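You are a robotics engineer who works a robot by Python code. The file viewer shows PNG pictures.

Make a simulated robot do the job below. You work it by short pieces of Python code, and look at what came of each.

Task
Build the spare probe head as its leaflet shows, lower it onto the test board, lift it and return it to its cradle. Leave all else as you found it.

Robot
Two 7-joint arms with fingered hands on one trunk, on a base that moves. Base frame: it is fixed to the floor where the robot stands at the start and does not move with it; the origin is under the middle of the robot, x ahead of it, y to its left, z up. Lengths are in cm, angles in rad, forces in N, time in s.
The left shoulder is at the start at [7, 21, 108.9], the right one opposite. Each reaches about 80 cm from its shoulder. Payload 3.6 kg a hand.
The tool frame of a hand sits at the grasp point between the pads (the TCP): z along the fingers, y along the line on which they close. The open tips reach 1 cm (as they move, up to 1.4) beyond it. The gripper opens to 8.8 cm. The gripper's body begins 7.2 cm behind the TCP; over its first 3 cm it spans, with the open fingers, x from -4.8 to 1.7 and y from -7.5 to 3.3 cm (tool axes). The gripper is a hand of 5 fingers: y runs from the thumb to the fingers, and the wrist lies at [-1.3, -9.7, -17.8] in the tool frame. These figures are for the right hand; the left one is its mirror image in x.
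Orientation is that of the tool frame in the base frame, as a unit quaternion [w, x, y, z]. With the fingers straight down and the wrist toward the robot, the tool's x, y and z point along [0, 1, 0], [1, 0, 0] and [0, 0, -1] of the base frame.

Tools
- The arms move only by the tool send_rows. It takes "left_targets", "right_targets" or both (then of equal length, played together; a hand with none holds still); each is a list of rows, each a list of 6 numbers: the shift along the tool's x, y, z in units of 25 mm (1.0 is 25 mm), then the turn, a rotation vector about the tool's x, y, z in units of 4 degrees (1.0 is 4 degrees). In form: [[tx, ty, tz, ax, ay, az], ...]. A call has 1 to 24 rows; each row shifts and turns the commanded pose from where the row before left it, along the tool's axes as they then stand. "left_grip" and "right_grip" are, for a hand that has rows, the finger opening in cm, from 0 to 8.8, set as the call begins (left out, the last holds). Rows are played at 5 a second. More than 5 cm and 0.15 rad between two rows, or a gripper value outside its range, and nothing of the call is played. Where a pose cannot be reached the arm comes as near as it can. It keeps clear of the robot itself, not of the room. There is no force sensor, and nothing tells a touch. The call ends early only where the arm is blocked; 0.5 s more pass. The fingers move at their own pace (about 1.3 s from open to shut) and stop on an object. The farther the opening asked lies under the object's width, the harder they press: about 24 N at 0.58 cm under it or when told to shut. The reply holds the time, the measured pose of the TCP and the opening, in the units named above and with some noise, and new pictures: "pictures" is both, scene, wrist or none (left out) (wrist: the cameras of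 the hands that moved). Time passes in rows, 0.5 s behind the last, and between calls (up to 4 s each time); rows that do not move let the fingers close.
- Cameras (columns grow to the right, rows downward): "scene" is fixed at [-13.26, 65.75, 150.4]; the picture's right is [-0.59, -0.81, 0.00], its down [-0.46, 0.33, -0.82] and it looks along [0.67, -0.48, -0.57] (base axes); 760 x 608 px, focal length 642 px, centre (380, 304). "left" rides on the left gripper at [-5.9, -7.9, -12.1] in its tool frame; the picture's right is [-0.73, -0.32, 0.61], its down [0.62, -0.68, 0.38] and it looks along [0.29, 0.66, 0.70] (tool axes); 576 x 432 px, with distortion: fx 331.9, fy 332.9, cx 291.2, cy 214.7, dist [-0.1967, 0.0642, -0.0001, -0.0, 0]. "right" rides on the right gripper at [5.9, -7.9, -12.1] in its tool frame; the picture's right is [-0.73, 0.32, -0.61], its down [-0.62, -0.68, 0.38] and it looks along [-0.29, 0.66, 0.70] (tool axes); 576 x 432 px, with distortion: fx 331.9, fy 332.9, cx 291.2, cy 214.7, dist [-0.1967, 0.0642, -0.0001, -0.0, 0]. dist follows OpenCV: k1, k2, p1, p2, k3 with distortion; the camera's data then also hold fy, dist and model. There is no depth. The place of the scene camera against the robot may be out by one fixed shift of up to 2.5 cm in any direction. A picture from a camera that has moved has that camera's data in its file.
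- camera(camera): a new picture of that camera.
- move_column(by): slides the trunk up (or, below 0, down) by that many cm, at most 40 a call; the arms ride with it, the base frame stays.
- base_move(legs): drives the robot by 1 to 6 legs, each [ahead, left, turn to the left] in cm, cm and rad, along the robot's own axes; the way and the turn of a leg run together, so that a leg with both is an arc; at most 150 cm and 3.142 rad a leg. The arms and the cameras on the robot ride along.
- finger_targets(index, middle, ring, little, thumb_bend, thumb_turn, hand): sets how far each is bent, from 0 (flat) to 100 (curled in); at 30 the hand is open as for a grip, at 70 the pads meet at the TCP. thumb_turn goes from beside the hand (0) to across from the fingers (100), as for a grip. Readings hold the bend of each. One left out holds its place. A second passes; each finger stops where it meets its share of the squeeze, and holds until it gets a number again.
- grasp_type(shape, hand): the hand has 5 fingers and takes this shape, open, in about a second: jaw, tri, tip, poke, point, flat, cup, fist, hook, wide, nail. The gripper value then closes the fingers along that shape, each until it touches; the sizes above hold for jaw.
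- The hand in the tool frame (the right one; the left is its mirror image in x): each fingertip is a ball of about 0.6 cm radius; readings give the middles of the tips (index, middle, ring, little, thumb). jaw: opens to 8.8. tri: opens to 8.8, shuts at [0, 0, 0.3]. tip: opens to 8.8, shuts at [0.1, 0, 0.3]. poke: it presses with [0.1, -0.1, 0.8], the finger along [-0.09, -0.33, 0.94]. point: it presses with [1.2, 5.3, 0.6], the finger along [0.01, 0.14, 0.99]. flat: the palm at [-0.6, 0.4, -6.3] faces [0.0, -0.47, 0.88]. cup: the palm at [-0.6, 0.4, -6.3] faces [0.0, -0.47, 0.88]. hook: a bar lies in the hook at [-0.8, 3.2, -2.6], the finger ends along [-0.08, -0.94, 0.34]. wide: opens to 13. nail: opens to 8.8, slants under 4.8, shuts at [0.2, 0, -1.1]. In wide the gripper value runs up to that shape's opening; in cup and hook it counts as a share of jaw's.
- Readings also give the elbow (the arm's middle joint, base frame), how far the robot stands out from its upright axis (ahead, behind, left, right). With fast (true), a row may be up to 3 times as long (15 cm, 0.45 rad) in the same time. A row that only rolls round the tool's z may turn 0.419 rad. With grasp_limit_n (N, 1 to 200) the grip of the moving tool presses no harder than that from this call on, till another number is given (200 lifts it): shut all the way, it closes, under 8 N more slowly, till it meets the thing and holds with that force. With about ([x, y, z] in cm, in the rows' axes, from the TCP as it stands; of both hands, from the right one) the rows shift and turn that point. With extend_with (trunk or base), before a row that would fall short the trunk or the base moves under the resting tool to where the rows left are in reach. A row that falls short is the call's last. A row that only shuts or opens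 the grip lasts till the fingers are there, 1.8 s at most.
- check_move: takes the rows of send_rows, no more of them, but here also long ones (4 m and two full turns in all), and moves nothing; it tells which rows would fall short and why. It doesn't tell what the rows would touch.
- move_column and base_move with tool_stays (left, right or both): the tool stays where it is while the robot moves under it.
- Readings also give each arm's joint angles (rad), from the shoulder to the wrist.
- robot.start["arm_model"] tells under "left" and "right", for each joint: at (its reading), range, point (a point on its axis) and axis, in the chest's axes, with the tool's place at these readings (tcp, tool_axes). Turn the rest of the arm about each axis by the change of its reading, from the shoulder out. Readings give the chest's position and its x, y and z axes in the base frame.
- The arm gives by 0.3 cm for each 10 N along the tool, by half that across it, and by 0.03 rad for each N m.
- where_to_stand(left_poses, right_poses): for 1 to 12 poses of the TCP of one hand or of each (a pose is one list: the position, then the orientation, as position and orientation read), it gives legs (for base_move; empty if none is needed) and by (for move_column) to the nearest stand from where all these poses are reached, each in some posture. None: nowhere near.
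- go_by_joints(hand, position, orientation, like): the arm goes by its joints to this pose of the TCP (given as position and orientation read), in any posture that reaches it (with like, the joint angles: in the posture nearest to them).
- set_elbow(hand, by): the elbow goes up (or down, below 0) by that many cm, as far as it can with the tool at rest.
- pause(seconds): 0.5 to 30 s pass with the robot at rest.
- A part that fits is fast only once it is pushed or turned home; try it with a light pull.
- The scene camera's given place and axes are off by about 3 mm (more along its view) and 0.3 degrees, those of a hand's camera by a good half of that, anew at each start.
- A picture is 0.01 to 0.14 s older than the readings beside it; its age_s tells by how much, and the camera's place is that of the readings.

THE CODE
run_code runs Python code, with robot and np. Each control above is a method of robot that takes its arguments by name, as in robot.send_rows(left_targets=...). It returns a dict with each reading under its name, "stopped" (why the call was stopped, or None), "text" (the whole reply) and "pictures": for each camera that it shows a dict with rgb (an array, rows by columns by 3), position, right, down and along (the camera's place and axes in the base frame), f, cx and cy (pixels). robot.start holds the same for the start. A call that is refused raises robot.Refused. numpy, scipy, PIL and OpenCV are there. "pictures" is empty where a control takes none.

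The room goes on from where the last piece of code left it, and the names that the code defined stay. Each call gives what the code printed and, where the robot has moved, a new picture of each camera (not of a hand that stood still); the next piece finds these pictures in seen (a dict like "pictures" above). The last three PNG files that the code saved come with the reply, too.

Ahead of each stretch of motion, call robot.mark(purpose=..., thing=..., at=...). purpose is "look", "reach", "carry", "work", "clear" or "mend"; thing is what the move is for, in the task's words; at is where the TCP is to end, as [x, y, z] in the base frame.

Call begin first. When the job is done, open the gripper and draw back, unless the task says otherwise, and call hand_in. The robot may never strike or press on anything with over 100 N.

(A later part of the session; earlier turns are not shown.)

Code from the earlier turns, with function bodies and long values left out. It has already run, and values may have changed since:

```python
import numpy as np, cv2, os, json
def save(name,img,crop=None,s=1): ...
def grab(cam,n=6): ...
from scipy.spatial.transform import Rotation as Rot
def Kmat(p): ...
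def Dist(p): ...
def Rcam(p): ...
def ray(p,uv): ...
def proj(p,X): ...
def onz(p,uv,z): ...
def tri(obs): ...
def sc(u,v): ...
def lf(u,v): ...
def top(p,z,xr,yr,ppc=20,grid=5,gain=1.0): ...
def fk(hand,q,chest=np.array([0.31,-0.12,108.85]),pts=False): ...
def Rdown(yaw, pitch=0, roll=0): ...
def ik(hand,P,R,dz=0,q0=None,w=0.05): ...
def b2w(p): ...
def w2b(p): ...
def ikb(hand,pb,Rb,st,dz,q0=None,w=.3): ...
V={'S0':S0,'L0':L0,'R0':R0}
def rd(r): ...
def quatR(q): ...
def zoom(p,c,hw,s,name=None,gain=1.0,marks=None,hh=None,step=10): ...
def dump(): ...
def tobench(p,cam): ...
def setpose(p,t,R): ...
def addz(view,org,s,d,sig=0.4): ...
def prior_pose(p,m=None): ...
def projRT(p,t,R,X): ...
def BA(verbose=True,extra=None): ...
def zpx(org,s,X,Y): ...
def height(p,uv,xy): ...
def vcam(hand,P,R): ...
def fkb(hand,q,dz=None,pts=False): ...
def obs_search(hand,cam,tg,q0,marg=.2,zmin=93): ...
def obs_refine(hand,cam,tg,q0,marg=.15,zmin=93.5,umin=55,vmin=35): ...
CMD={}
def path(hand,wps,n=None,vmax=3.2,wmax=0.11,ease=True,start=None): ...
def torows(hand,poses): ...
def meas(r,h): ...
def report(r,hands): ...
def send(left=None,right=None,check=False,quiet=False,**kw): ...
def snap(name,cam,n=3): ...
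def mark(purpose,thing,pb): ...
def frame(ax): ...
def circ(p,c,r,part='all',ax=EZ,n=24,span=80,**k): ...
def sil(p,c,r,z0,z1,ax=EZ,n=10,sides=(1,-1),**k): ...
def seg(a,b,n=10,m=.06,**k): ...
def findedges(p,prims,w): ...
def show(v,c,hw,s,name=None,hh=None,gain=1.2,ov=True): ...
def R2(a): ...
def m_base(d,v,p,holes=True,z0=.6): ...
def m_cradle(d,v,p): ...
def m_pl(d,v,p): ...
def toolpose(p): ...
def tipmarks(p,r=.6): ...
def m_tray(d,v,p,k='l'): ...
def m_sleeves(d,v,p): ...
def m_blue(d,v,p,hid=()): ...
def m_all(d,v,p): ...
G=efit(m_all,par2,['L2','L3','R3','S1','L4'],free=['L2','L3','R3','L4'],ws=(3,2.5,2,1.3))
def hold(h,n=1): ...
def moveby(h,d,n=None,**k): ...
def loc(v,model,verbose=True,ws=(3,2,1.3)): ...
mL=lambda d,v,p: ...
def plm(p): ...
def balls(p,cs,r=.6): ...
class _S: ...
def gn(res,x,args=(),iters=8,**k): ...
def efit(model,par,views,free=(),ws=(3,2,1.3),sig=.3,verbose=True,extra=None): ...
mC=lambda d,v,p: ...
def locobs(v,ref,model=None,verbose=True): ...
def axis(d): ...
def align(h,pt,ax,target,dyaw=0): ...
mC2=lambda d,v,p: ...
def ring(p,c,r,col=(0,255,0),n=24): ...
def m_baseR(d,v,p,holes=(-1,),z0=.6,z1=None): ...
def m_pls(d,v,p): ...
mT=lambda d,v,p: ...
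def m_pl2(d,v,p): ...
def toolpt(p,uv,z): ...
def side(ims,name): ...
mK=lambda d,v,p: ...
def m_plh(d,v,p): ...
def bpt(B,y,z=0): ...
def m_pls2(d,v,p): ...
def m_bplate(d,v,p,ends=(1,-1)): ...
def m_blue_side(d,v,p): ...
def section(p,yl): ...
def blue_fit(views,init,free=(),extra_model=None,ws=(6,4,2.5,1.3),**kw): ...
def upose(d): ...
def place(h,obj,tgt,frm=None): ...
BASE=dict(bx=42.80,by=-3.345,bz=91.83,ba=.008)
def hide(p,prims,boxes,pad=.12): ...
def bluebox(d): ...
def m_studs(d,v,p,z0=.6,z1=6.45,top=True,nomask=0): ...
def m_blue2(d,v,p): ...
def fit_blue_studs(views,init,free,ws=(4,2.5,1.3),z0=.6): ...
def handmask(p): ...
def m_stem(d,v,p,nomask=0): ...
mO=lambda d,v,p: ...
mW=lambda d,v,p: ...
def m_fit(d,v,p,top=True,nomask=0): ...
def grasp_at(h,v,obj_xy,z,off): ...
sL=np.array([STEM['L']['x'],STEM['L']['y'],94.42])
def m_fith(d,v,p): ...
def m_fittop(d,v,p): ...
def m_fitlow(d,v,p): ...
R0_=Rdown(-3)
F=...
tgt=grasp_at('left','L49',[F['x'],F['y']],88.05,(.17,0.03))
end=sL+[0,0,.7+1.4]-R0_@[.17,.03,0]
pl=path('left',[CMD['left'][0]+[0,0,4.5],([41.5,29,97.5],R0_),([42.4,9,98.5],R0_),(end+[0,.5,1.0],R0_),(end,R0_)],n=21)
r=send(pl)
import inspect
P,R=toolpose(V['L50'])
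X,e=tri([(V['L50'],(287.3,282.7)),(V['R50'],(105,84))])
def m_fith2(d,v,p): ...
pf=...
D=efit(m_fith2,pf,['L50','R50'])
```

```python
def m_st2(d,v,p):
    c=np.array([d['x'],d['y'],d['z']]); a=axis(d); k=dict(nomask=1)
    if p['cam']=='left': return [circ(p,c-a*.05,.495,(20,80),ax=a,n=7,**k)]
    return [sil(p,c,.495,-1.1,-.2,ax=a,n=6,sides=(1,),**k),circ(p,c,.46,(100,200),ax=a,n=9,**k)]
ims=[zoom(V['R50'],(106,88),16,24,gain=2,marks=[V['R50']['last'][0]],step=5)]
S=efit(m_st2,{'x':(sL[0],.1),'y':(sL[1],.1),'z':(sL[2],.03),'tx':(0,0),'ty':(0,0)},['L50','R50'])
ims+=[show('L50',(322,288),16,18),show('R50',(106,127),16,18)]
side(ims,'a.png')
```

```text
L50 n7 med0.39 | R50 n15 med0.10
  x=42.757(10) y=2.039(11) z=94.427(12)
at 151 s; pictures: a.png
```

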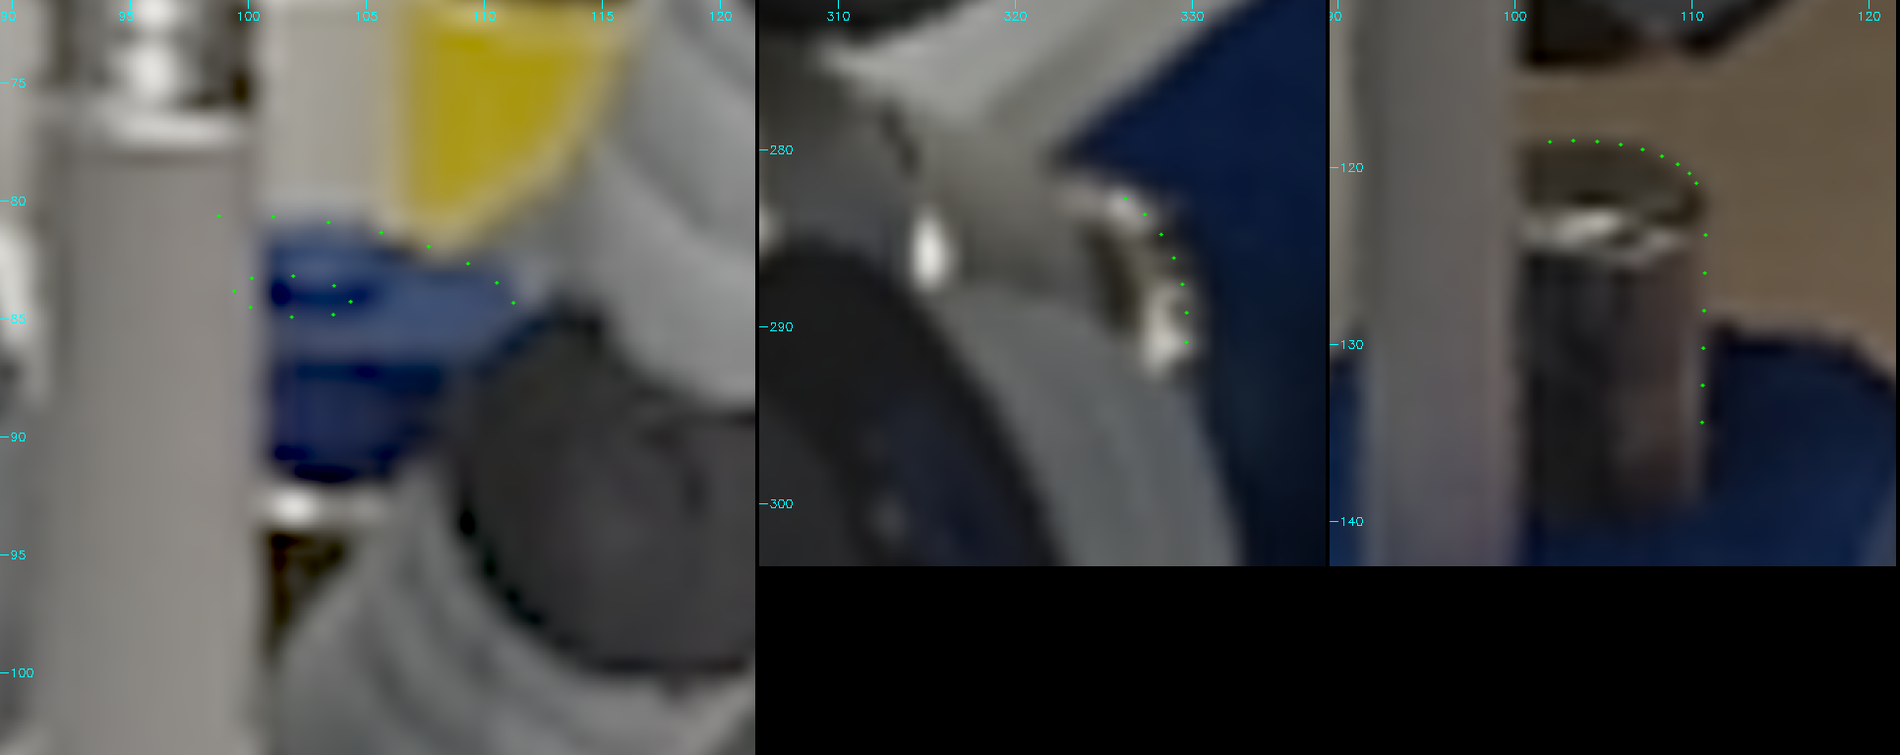

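```python
c=np.array([D['x'],D['y'],D['z']])
T=align('left',c,axis(D),(42.75,2.035,94.62))
print(T[0],Rot.from_matrix(T[1]@CMD['left'][1].T).as_rotvec())
mark('carry','second fitting onto the left plunger stem',T[0]+[0,0,-1.2])
send(left=path('left',[T],n=3,ease=False))
snap('L51','left'); snap('R51','right')
loc('L51',mO); locobs('R51','R50')
pf={'x':(42.75,.15),'y':(2.035,.15),'z':(94.62,.15),'tx':(0,.03),'ty':(0,.03),'r':(.755,.005),'rt':(.66,.005),'h':(2.085,.005)}
D=efit(m_fith2,pf,['L51','R51'])
side([show('L51',(295,290),45,9),show('R51',(108,110),40,10)],'a.png')
```

```text
[42.946  1.723 95.999] [-0.025 -0.018 -0.   ]
left cmd [42.946  1.723 95.999] err [-0.006  0.052  0.041] rot mrad [ 1. -1. -1.] w 0.62 mg 0.21 j6 chest z 124.68
L51 n29 med0.08
   L51 dpose [0.047 0.096 0.053] [ 1.1 -0.4  1.6]
   tool [42.963  1.801 95.993] -cmd [ 0.018  0.079 -0.006] [ 2.  -2.2  1.9]
R51 n155 med0.25
   R51 dpose [-0.152  0.044 -0.032] [ 0.2 -6.4  0.6]
   tool [ 53.729 -12.636  95.172] -cmd [-0.361  0.069  0.158] [-2.4 -5.1  1. ]
L51 n30 med0.31 | R51 n21 med0.13
  x=42.772(26) y=2.171(14) z=94.645(9) tx=-0.003(14) ty=0.010(8) r=0.754(5) rt=0.661(4) h=2.085(5)
at 152 s; pictures: scene, left, a.png
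```

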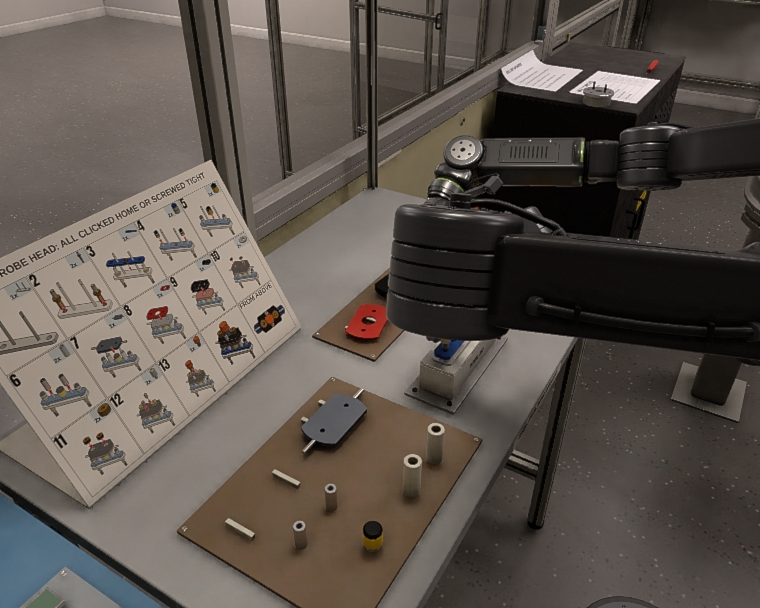

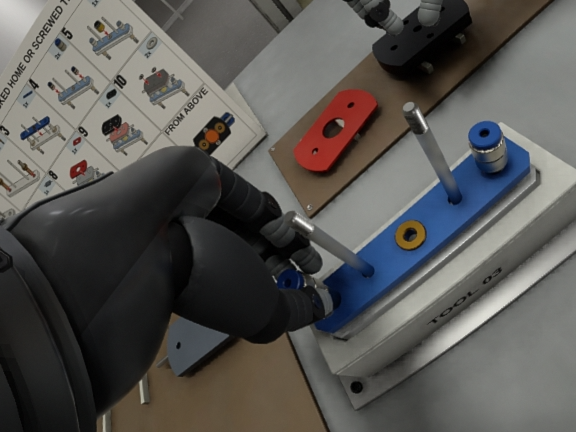

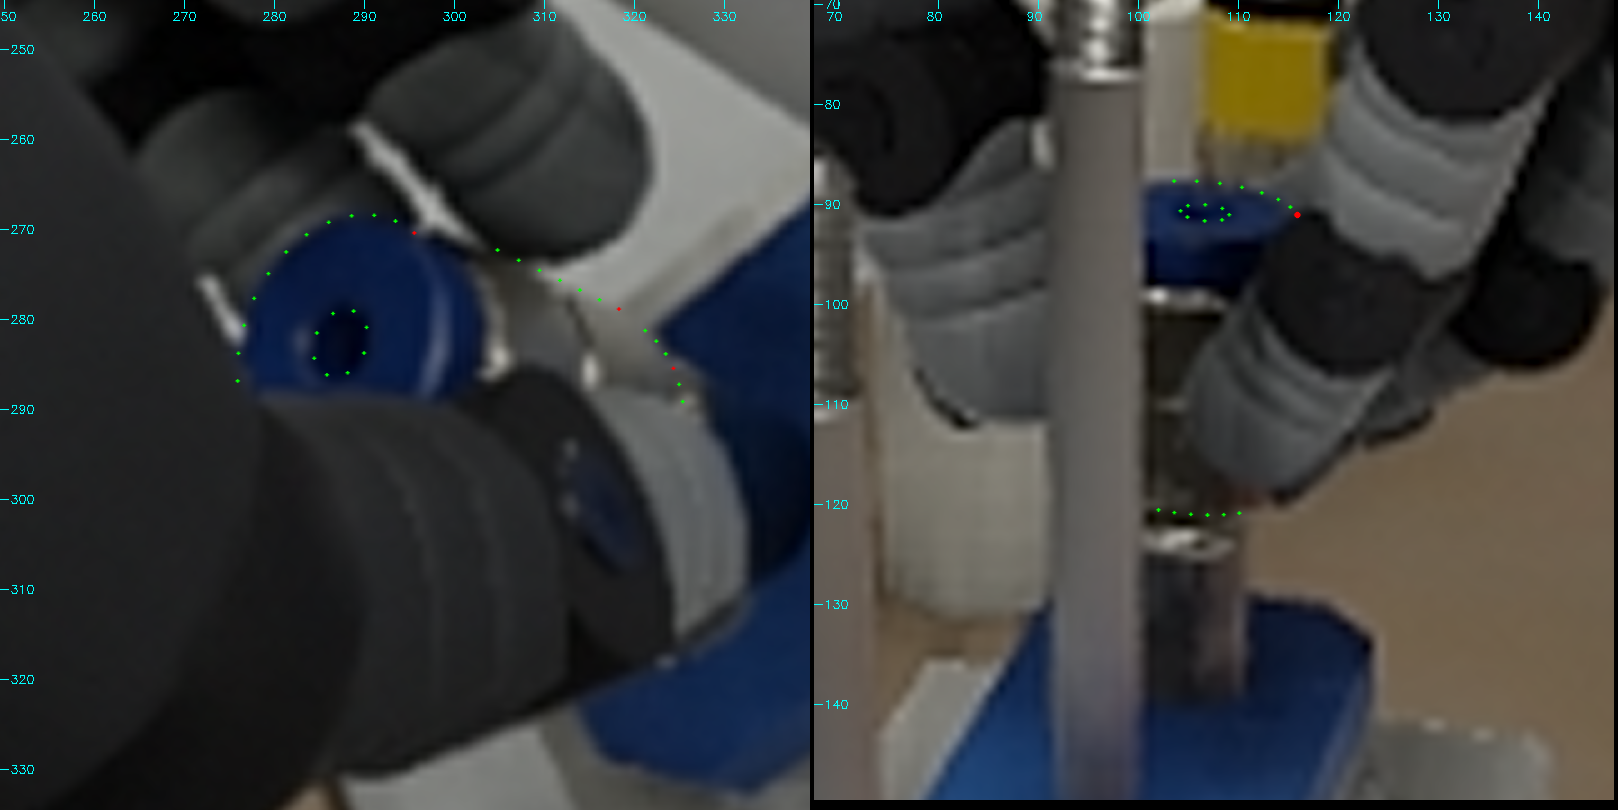

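```python
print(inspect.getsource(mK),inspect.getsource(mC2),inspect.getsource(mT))
G.update(BASE)
def m_blue3(d,v,p):
    o=m_blue(d,v,p); return [o[i] for i in (2,3,6,7,8,9)]
mN=lambda d,v,p:m_cradle(d,v,p)+m_tray(d,v,p)+m_studs(d,v,p,z0=1.6)+m_blue3(d,v,p)
for v in ('L51','L50'): 
    setpose(V[v],*prior_pose(V[v])); loc(v,mN)
locobs('R50','R39',mN); locobs('R51','R39',mN)
side([show('L51',(420,250),160,3),show('R51',(140,170),140,3)],'a.png')
```

```text
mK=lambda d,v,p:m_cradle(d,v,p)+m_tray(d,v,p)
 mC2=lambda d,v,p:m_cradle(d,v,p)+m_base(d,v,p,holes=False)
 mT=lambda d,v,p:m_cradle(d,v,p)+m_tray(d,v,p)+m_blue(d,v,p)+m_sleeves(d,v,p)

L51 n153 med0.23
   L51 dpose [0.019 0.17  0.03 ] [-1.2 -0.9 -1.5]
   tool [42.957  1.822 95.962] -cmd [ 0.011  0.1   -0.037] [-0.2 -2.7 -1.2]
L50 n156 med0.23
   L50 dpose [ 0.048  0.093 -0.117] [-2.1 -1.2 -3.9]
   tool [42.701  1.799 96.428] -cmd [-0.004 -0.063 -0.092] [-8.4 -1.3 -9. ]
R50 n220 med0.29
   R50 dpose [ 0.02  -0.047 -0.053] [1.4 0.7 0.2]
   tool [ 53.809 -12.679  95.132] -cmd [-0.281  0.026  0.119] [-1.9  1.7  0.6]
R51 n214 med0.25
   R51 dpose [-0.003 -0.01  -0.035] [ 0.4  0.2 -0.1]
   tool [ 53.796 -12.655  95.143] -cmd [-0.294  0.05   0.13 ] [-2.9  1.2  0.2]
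at 152 s; pictures: a.png
```

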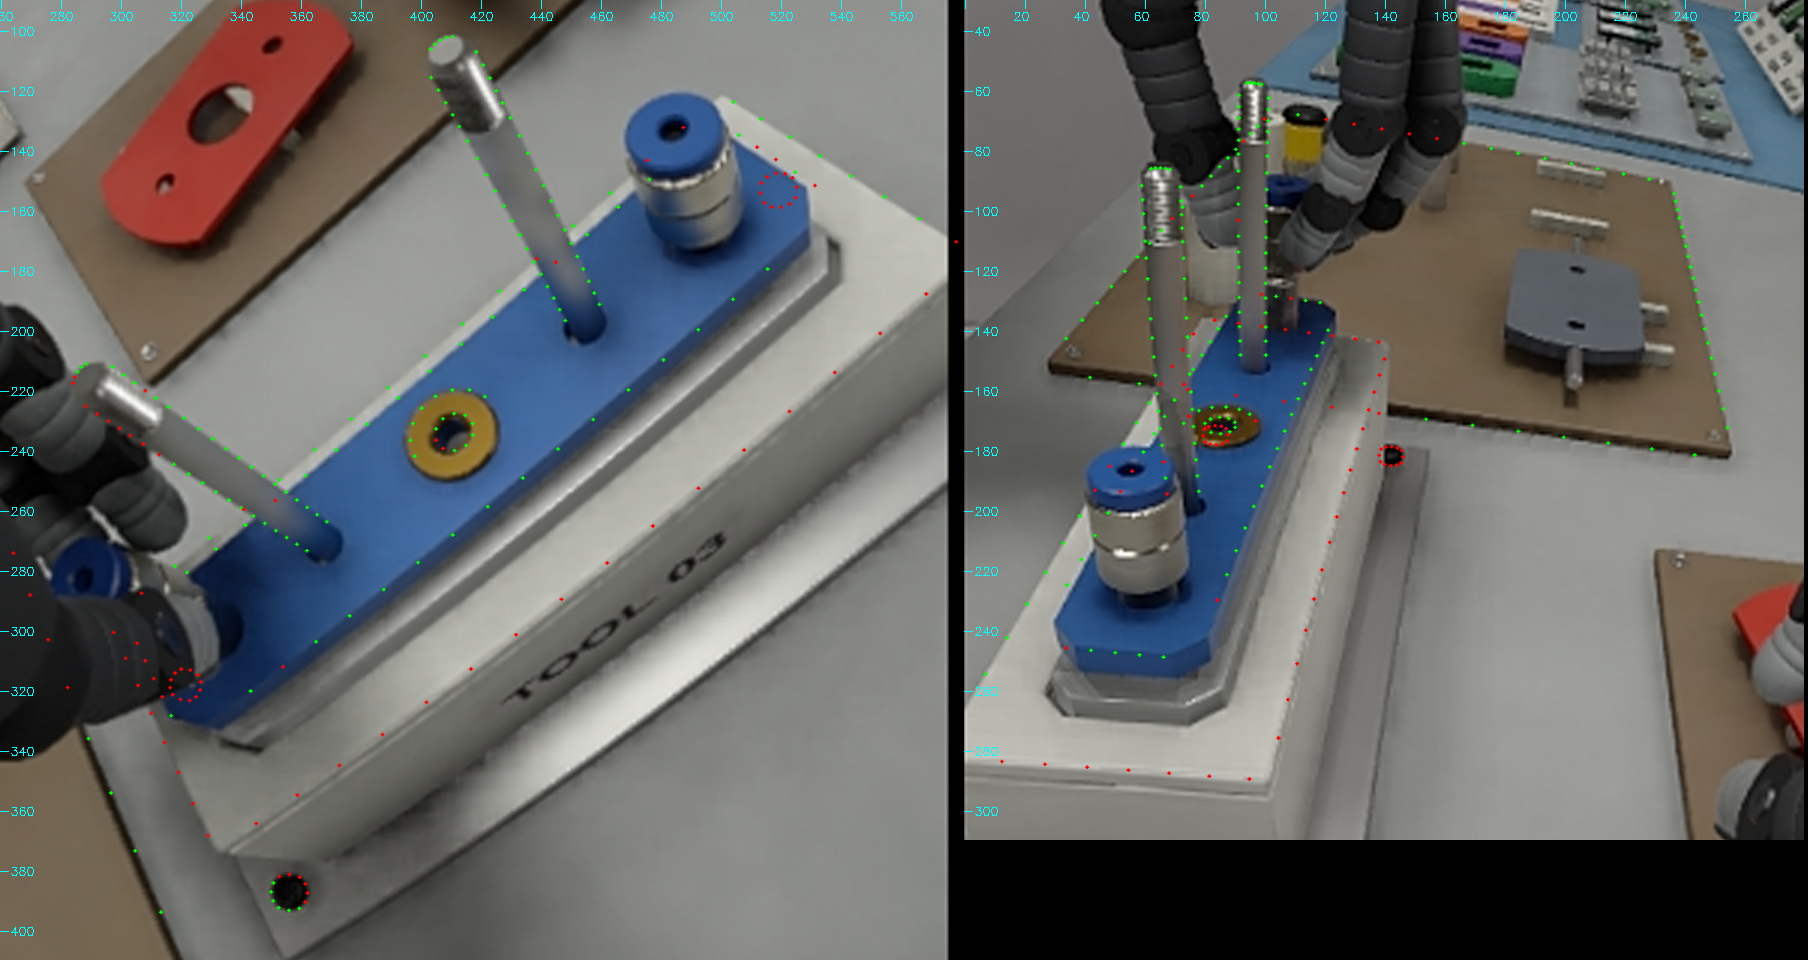

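```python
def sub(d,pre): return {k[len(pre):]:v for k,v in d.items() if k.startswith(pre)}
def pG(**free):
    p={k:(x,0) for k,x in G.items()}
    p.update(bx=(G['bx'],.05),by=(G['by'],.05),ba=(G['ba'],.006),bp=(0,.003),br=(0,.003),ux=(G['ux'],.05),uy=(G['uy'],.05),ua=(G['ua'],.008))
    p.update(free); return p
def modj(d,v,p):
    o=mN(d,v,p)+m_fith2(sub(d,'f_'),v,p)
    s=sub(d,'s_'); 
    if p['cam']=='right': o+=m_st2(s,v,p)[:1 if v=='R51' else 2]
    return o
for vs,z in ((['L50','R50'],(42.48,2.21,95.15)),(['L51','R51'],(42.75,2.1,94.63))):
    par=pG(**{'f_'+k:v for k,v in dict(pf,x=(z[0],.15),y=(z[1],.15),z=(z[2],.15)).items()},s_x=(sL[0],.05),s_y=(sL[1],.03),s_z=(sL[2],.02),s_tx=(0,0),s_ty=(0,0))
    d=efit(modj,par,vs,free=vs)
    print(toolpose(V[vs[0]])[0]-V[vs[0]]['cmd'][0])
side([show('L51',(330,270),70,6),show('R51',(100,120),60,7)],'a.png')
```

```text
L50 n192 med0.17 | R50 n260 med0.21
  bx=42.793(9) by=-3.229(9) ba=0.009(1) ux=42.824(6) uy=-3.167(8) ua=0.012(1) bp=0.001(1) br=0.001(1) f_x=42.497(22) f_y=2.221(15) f_z=95.127(11) f_tx=0.013(11) f_ty=-0.020(7) f_r=0.753(5) f_rt=0.660(4) f_h=2.084(5) s_x=42.745(13) s_y=2.024(25) s_z=94.413(13)
   L50 dpose [ 0.036  0.043 -0.097] [-0.6 -3.1 -1.3]
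   R50 dpose [ 0.009 -0.035 -0.043] [1.  0.1 0.2]
[-0.008 -0.073 -0.049]
L51 n188 med0.18 | R51 n245 med0.22
  bx=42.798(9) by=-3.235(10) ba=0.009(1) ux=42.825(6) uy=-3.168(8) ua=0.011(1) bp=-0.000(1) br=0.001(1) f_x=42.777(25) f_y=2.189(17) f_z=94.662(12) f_tx=-0.013(13) f_ty=0.003(8) f_r=0.754(5) f_rt=0.660(4) f_h=2.085(5) s_x=42.746(14) s_y=2.031(30) s_z=94.420(20)
   L51 dpose [0.016 0.115 0.05 ] [ 0.7 -1.8  0.5]
   R51 dpose [-0.016 -0.012 -0.027] [ 0.4 -0.7 -0.1]
[0.009 0.085 0.001]
at 152 s; pictures: a.png
```

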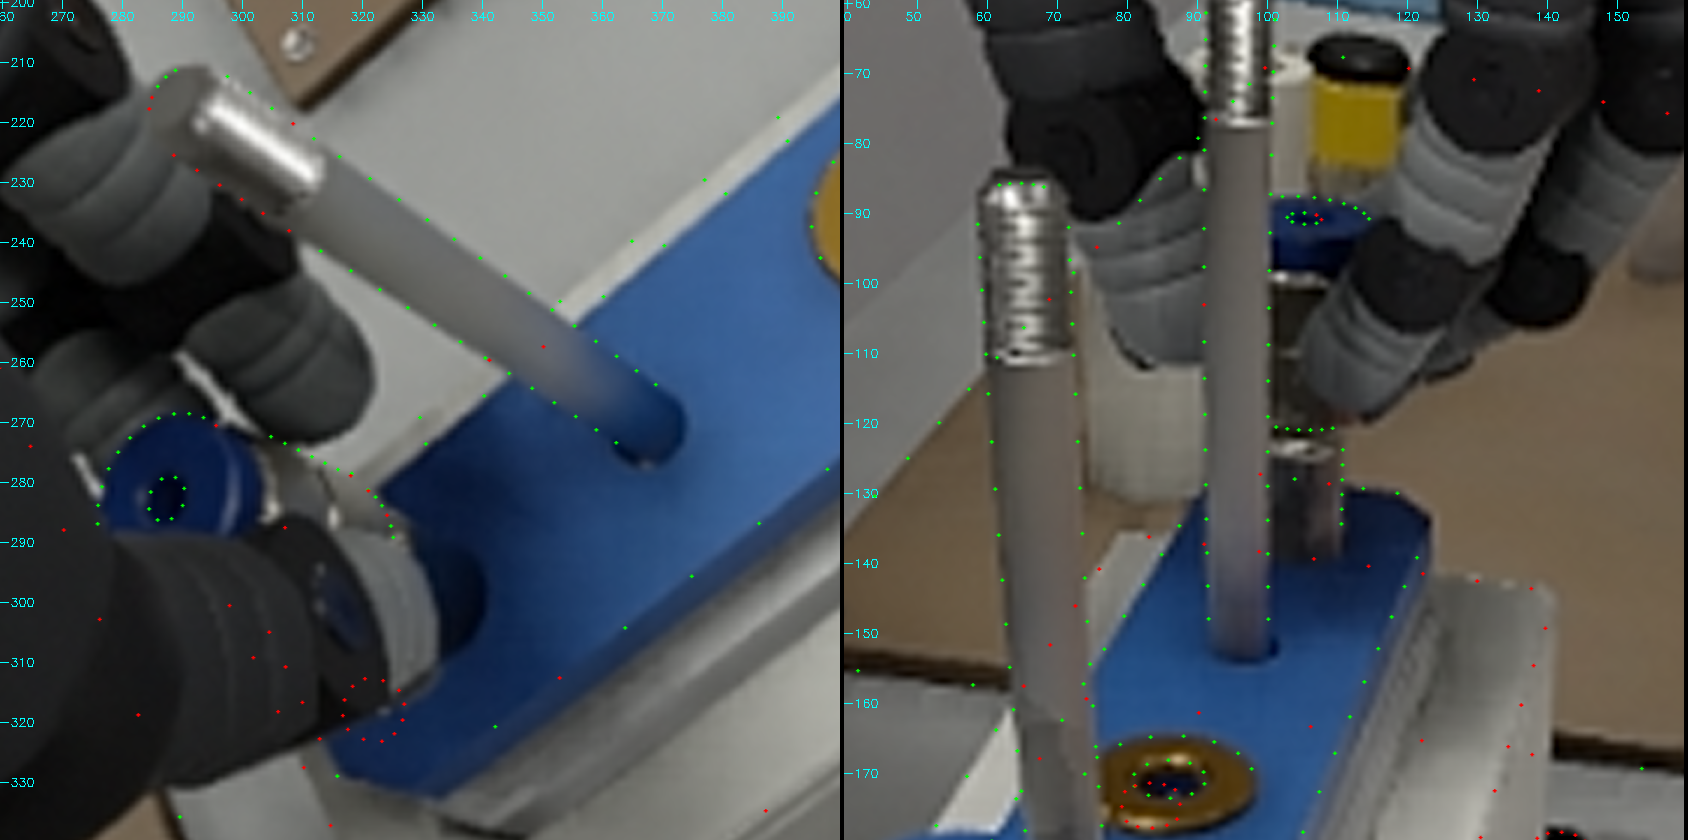

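```python
G.update({k:d[k] for k in ('bx','by','ba','ux','uy','ua')})
P=CMD['left'][0]+[-.03,-.135,0]
mark('work','second fitting onto the left plunger stem',P+[0,0,-1.55])
send(left=[(P+[0,0,dz],CMD['left'][1]) for dz in (-.08,-.3,-.6,-.9,-1.2,-1.45,-1.6)])
snap('L52','left'); snap('R52','right')
loc('L52',mN); locobs('R52','R51',mN)
D=efit(m_fith2,dict(pf,x=(42.75,.1),y=(2.04,.1),z=(93.55,.2)),['L52','R52'])
side([show('L52',(300,290),45,9),show('R52',(108,118),40,10)],'a.png')
```

```text
left cmd [42.916  1.588 94.399] err [-0.066 -0.003  0.071] rot mrad [ 1. -1. -1.] w 0.62 mg 0.21 j6 chest z 124.69
L52 n140 med0.17
   L52 dpose [ 0.011 -0.016 -0.13 ] [-0.5 -2.  -0.7]
   tool [42.929  1.679 94.386] -cmd [ 0.014  0.091 -0.013] [ 0.8 -3.8  1.6]
R52 n220 med0.20
   R52 dpose [-0.008 -0.029  0.003] [ 0.5  0.3 -0.1]
   tool [ 53.781 -12.681  95.161] -cmd [-0.309  0.024  0.148] [-2.5  0.7  0.2]
L52 n27 med0.17 | R52 n20 med0.20
  x=42.760(21) y=2.036(14) z=93.684(11) tx=-0.019(12) ty=0.000(8) r=0.755(5) rt=0.661(5) h=2.085(5)
at 154 s; pictures: scene, left, a.png
```

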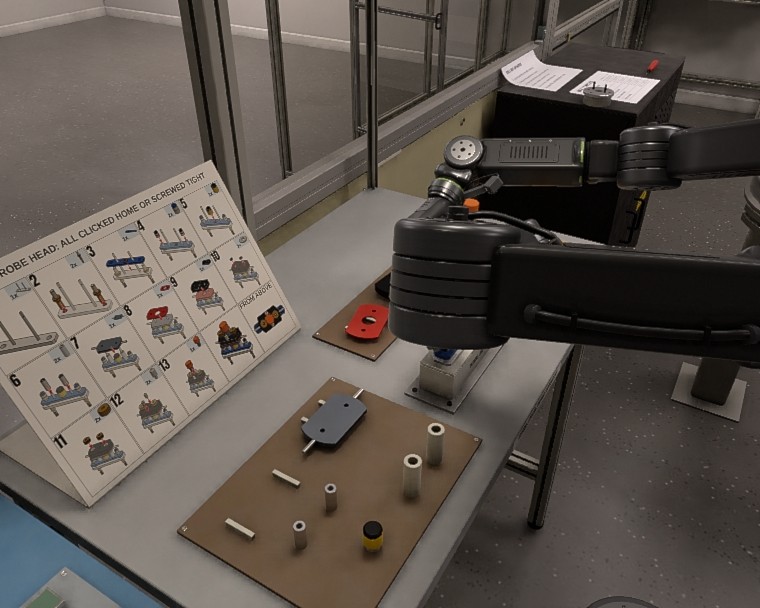

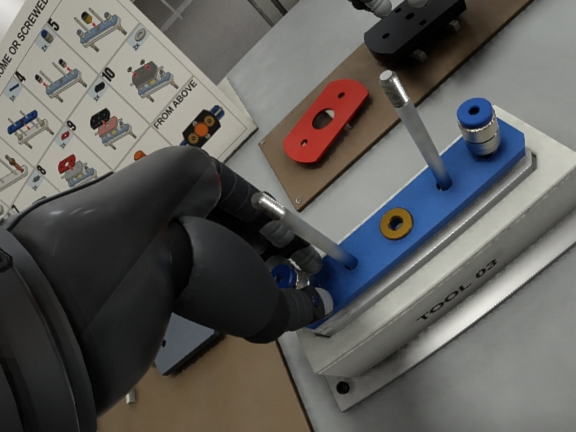

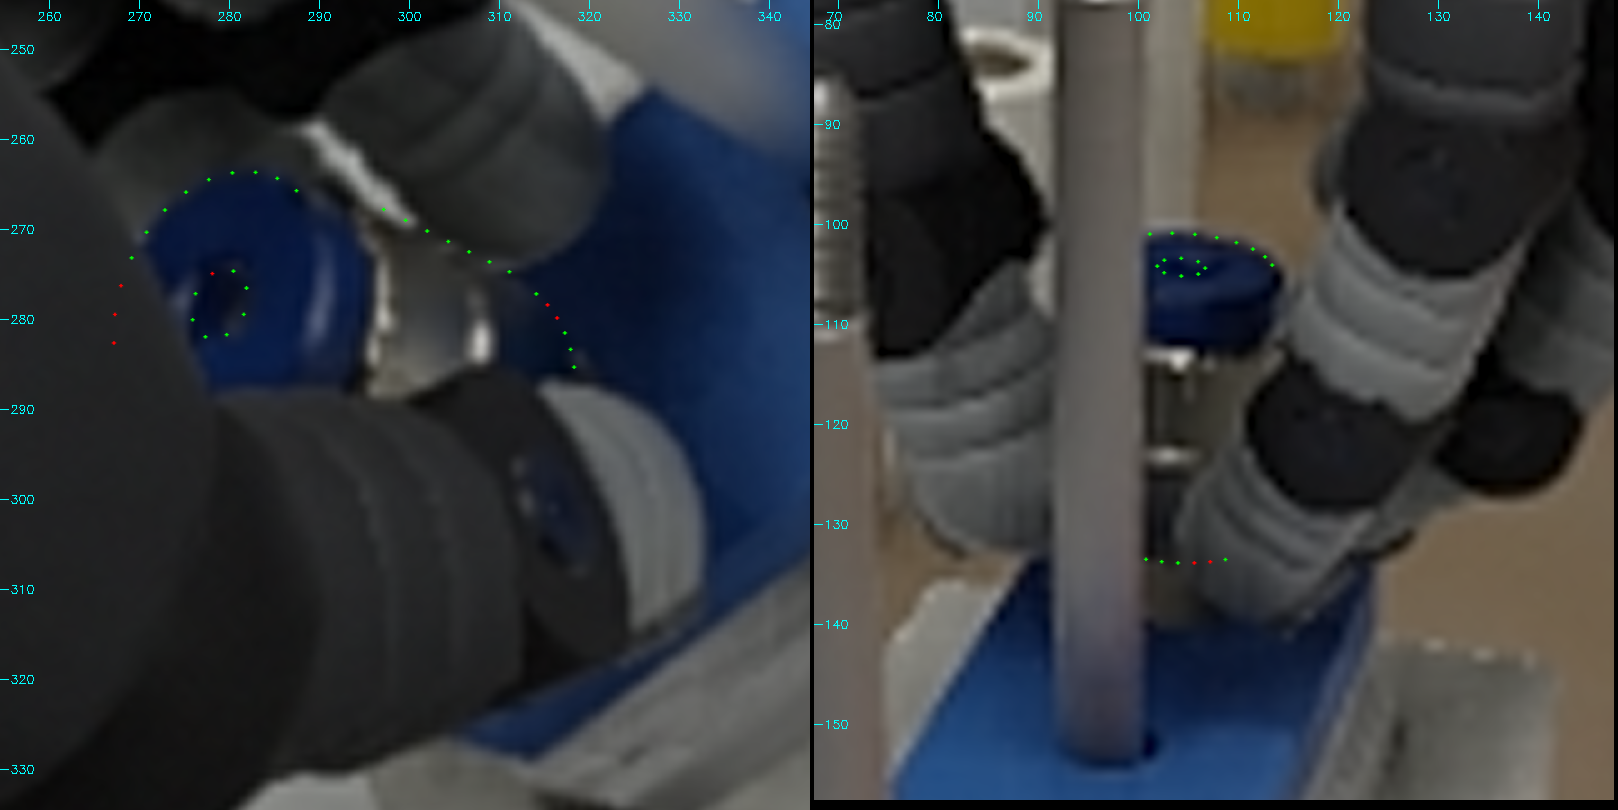

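```python
P=CMD['left'][0].copy()
mark('work','press the second fitting home',P+[0,0,-.45])
send(left=[(P+[0,0,dz],CMD['left'][1]) for dz in (.05,.1,.1,-.1,-.3,-.45)],left_grip=.3,grasp_limit_n=18)
snap('L53','left'); snap('R53','right')
loc('L53',mN); locobs('R53','R52',mN)
D=efit(m_fith2,dict(pf,x=(42.75,.1),y=(2.04,.1),z=(93.6,.2)),['L53','R53'])
side([show('L53',(300,290),45,9),show('R53',(108,118),40,10)],'a.png')
```

```text
left cmd [42.916  1.588 93.949] err [-0.091 -0.036  0.251] rot mrad [-1. -5. -1.] w 0.49 mg 0.22 j6 chest z 124.88
L53 n136 med0.23
   L53 dpose [0.024 0.089 0.037] [-0.4 -4.2  0.4]
   tool [42.888  1.606 94.108] -cmd [-0.028  0.018  0.159] [ 0.6 -9.2  1.9]
R53 n218 med0.25
   R53 dpose [-0.077 -0.018 -0.009] [ 0.6 -1.4  0.3]
   tool [ 53.716 -12.691  95.165] -cmd [-0.374  0.014  0.152] [-1.9 -0.7  0.5]
L53 n16 med0.36 | R53 n20 med0.47
  x=42.701(29) y=2.024(14) z=93.622(17) tx=0.018(14) ty=-0.003(9) r=0.755(5) rt=0.662(5) h=2.086(5)
at 156 s; pictures: scene, a.png
```

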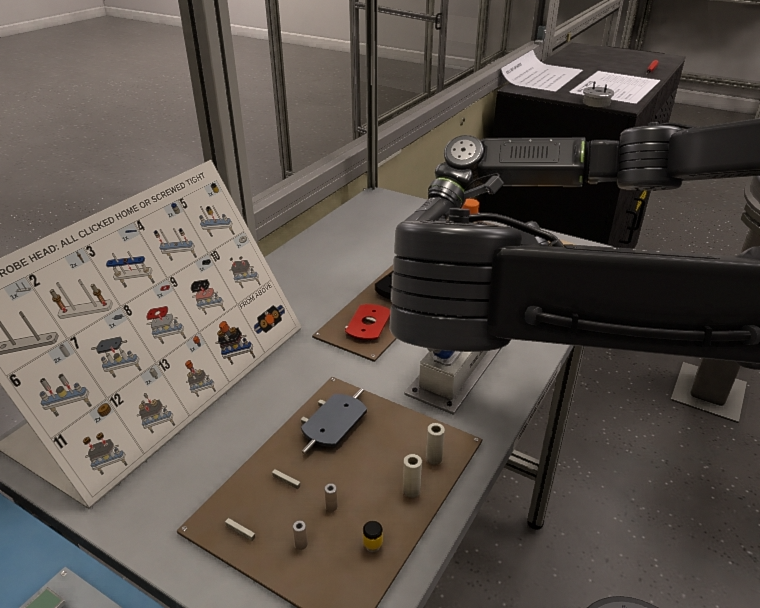

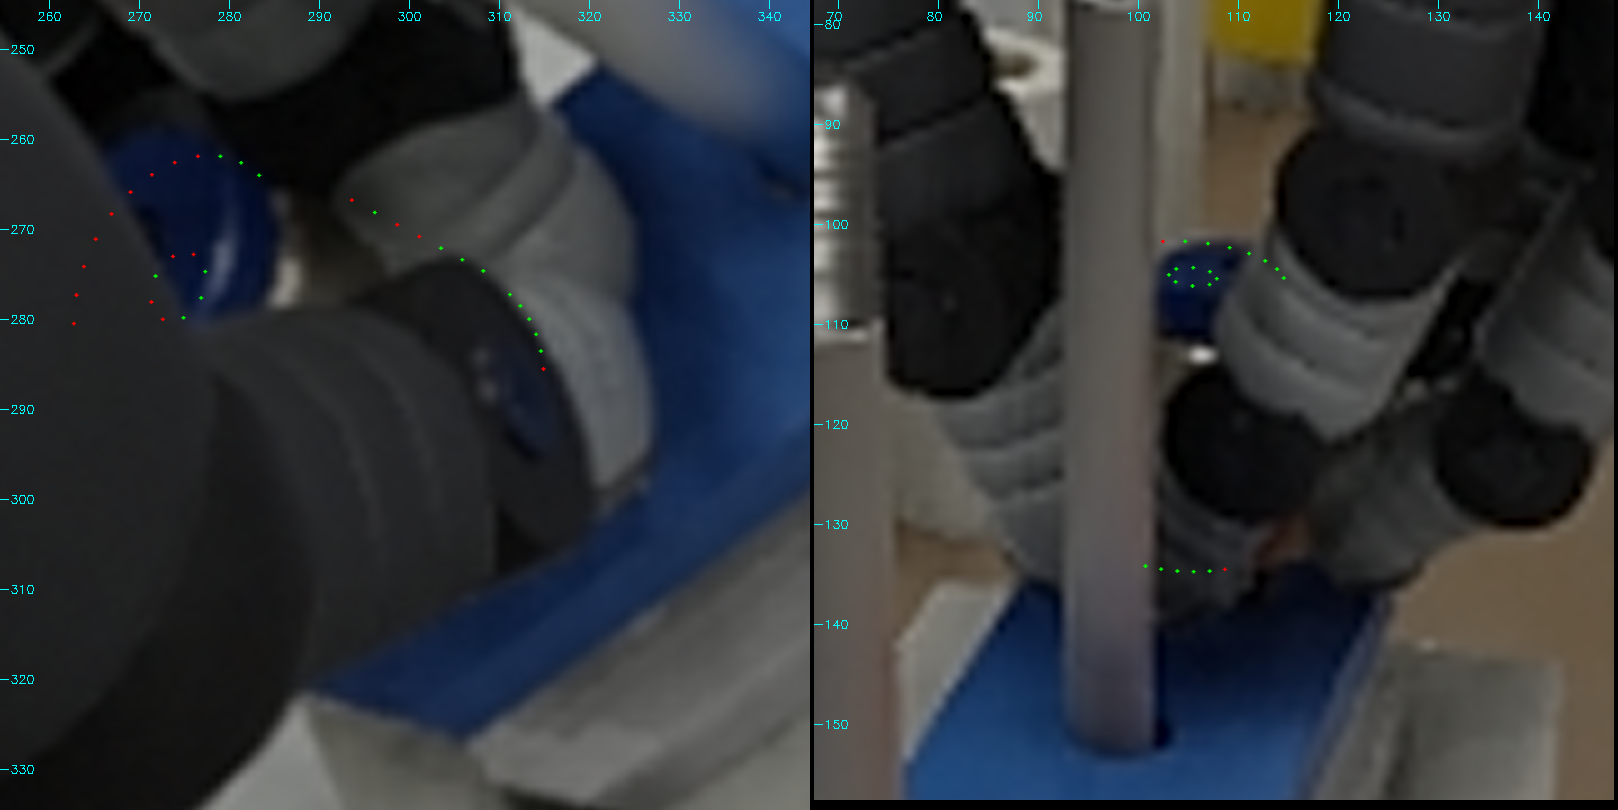

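```python
R=Rdown(-3)
Pg=np.array([42.77,2.04,95.1])-R@[.12,0,0]
mark('mend','grip the second fitting anew, centred',Pg)
P=CMD['left'][0].copy()
send(left=[(P+[0,0,.25],CMD['left'][1]),(P+[0,0,.35],CMD['left'][1])]+path('left',[(Pg,R)],n=3,start=(P+[0,0,.35],CMD['left'][1])),left_grip=2.4)
snap('L54','left'); snap('R54','right')
def m_fith3(d,v,p):
    c=np.array([d['x'],d['y'],d['z']]); a=axis(d); k=dict(nomask=1); r,rt,h=d['r'],d['rt'],d['h']
    if p['cam']=='left':
        return [circ(p,c+a*h,rt,(75,260),ax=a,n=14,**k),circ(p,c+a*h,.17,ax=a,n=8,**k),sil(p,c,r,.15,1.3,ax=a,n=7,sides=(1,),**k)]
    return [circ(p,c+a*.03,r-.03,(-15,60),ax=a,n=8,**k),circ(p,c+a*h,rt,(90,200),ax=a,n=10,**k),circ(p,c+a*h,.17,ax=a,n=8,wt=.5,**k),sil(p,c,r,.15,1.4,ax=a,n=7,sides=(1,),**k)]
def jfit(vs,extra_model,extra_par,base=None,ws=(3,2,1.3),free=None):
    base=base or mN
    for v in vs:
        if V[v]['cam']!='scene': V[v]['mask']=handmask(V[v])
    return efit(lambda d,v,p:base(d,v,p)+extra_model(sub(d,'f_'),v,p),pG(**{'f_'+k:v for k,v in extra_par.items()}),vs,free=free or vs,ws=ws)
def obs(v,ref):
    V[v]['prior']=(V[ref]['position'].copy(),Rcam(V[ref])); setpose(V[v],*V[v]['prior']); V[v]['sp']=.03; V[v]['sr']=.001
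obs('R54','R51')
d=jfit(['L54','R54'],m_fith3,dict(pf,x=(42.78,.1),y=(2.04,.1),z=(93.63,.2)))
print(toolpose(V['L54'])[0])
side([show('L54',(300,290),45,9),show('R54',(108,118),40,10)],'a.png')
```

```text
left cmd [42.764  1.92  95.1  ] err [ 0.04  -0.132  0.06 ] rot mrad [-4. -5.  1.] w 2.4 mg 0.20 j6 chest z 124.72
L54 n177 med0.17 | R54 n258 med0.20
  bx=42.808(8) by=-3.243(9) ba=0.010(1) ux=42.790(6) uy=-3.175(8) ua=0.002(1) bp=-0.000(1) br=0.002(1) f_x=42.781(17) f_y=2.035(17) f_z=93.558(10) f_tx=-0.014(10) f_ty=-0.012(8) f_r=0.755(5) f_rt=0.661(4) f_h=2.085(5)
   L54 dpose [ 0.039  0.039 -0.068] [-1.9 -1.3 -0.1]
   R54 dpose [ 0.001  0.006 -0.002] [ 0.1 -0.1  0.4]
[42.77   1.939 95.123]
at 158 s; pictures: scene, left, a.png
```

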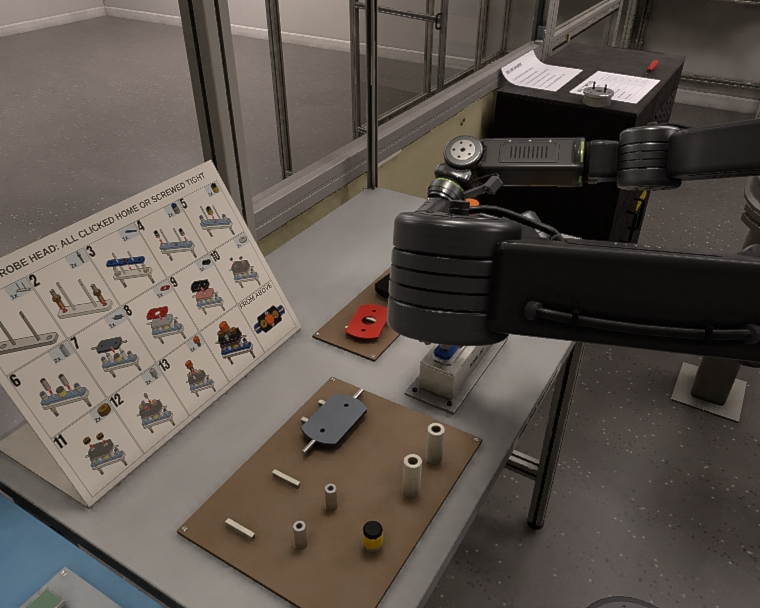

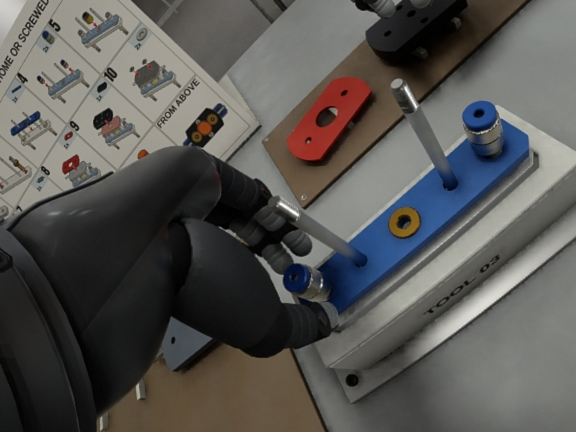

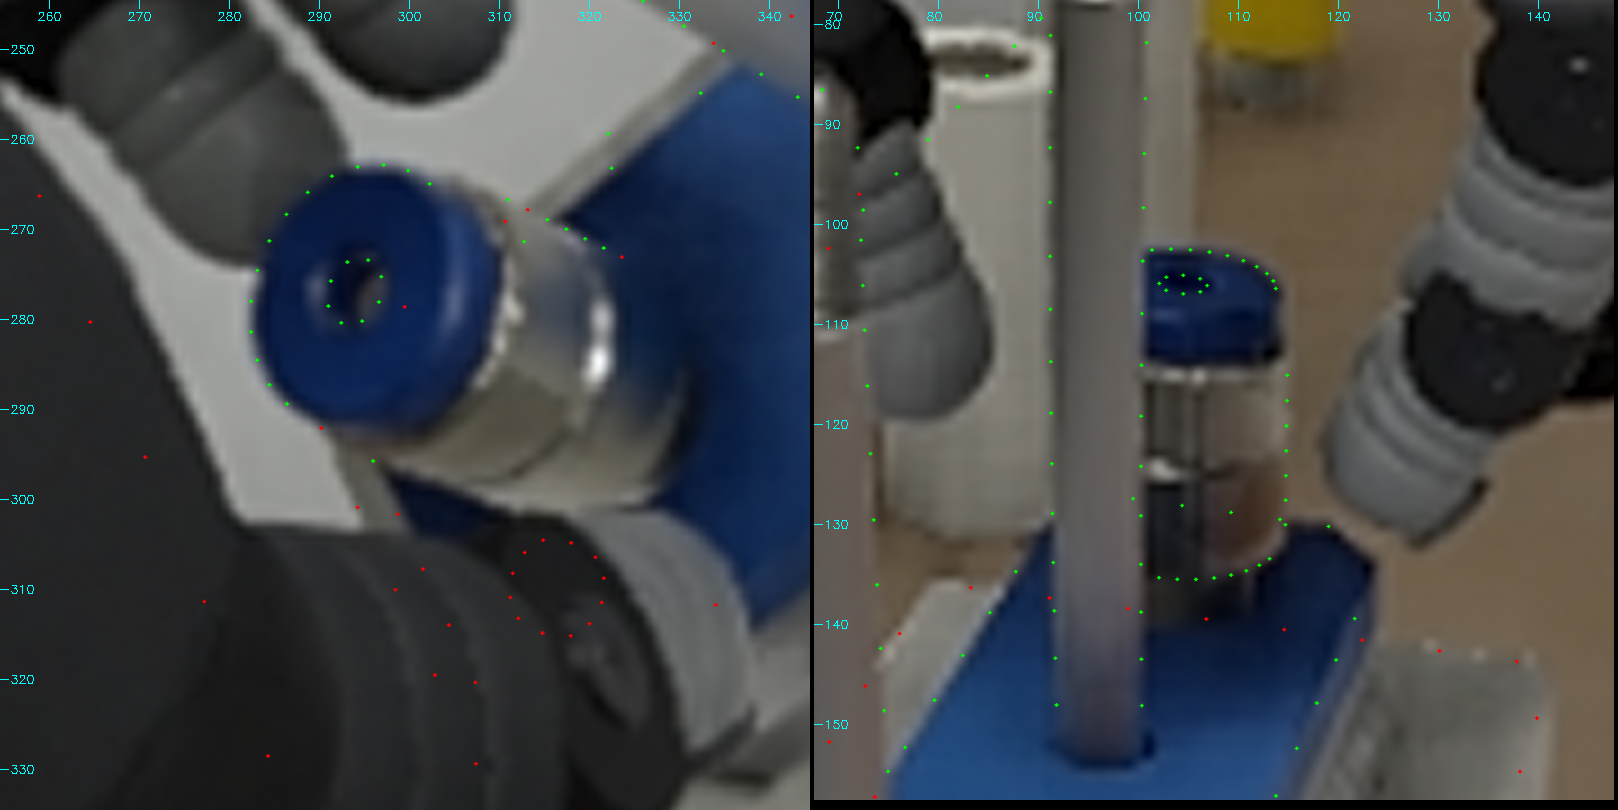

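```python
G.update({k:d[k] for k in ('bx','by','ba','ux','uy','ua')})
P=CMD['left'][0]+[0,-.02,0]
mark('work','press the second fitting and check it with a light pull',P+[0,0,.4])
send(left=[(P+[0,0,dz],CMD['left'][1]) for dz in (0,0,0,-.2,-.4,-.4,-.1,.15,.4)],left_grip=.8,grasp_limit_n=12)
snap('L55','left'); snap('R55','right'); obs('R55','R54')
d=jfit(['L55','R55'],m_fith2,dict(pf,x=(42.78,.1),y=(2.04,.1),z=(94.0,.3)),ws=(4,2.5,1.3))
print(toolpose(V['L55'])[0])
side([show('L55',(300,290),45,6,ov=False),show('R54',(108,128),40,8,ov=False),show('R55',(108,128),40,8,ov=False)],'a.png')
```

```text
left cmd [42.764  1.9   95.5  ] err [0.051 0.122 0.09 ] rot mrad [-2. -4.  1.] w 1.07 mg 0.20 j6 chest z 124.91
L55 n180 med0.20 | R55 n229 med0.22
  bx=42.804(9) by=-3.238(10) ba=0.009(1) ux=42.893(6) uy=-3.185(8) ua=-0.016(1) bp=0.000(1) br=0.001(1) f_x=42.804(22) f_y=2.100(17) f_z=93.847(14) f_tx=0.018(11) f_ty=0.010(9) f_r=0.754(5) f_rt=0.660(4) f_h=2.085(5)
   L55 dpose [ 0.036  0.061 -0.152] [-0.1 -1.7  0.1]
   R55 dpose [ 0.003 -0.004  0.008] [-0.1 -0.1 -0.2]
[42.824  2.014 95.404]
at 161 s; pictures: scene, left, a.png
```

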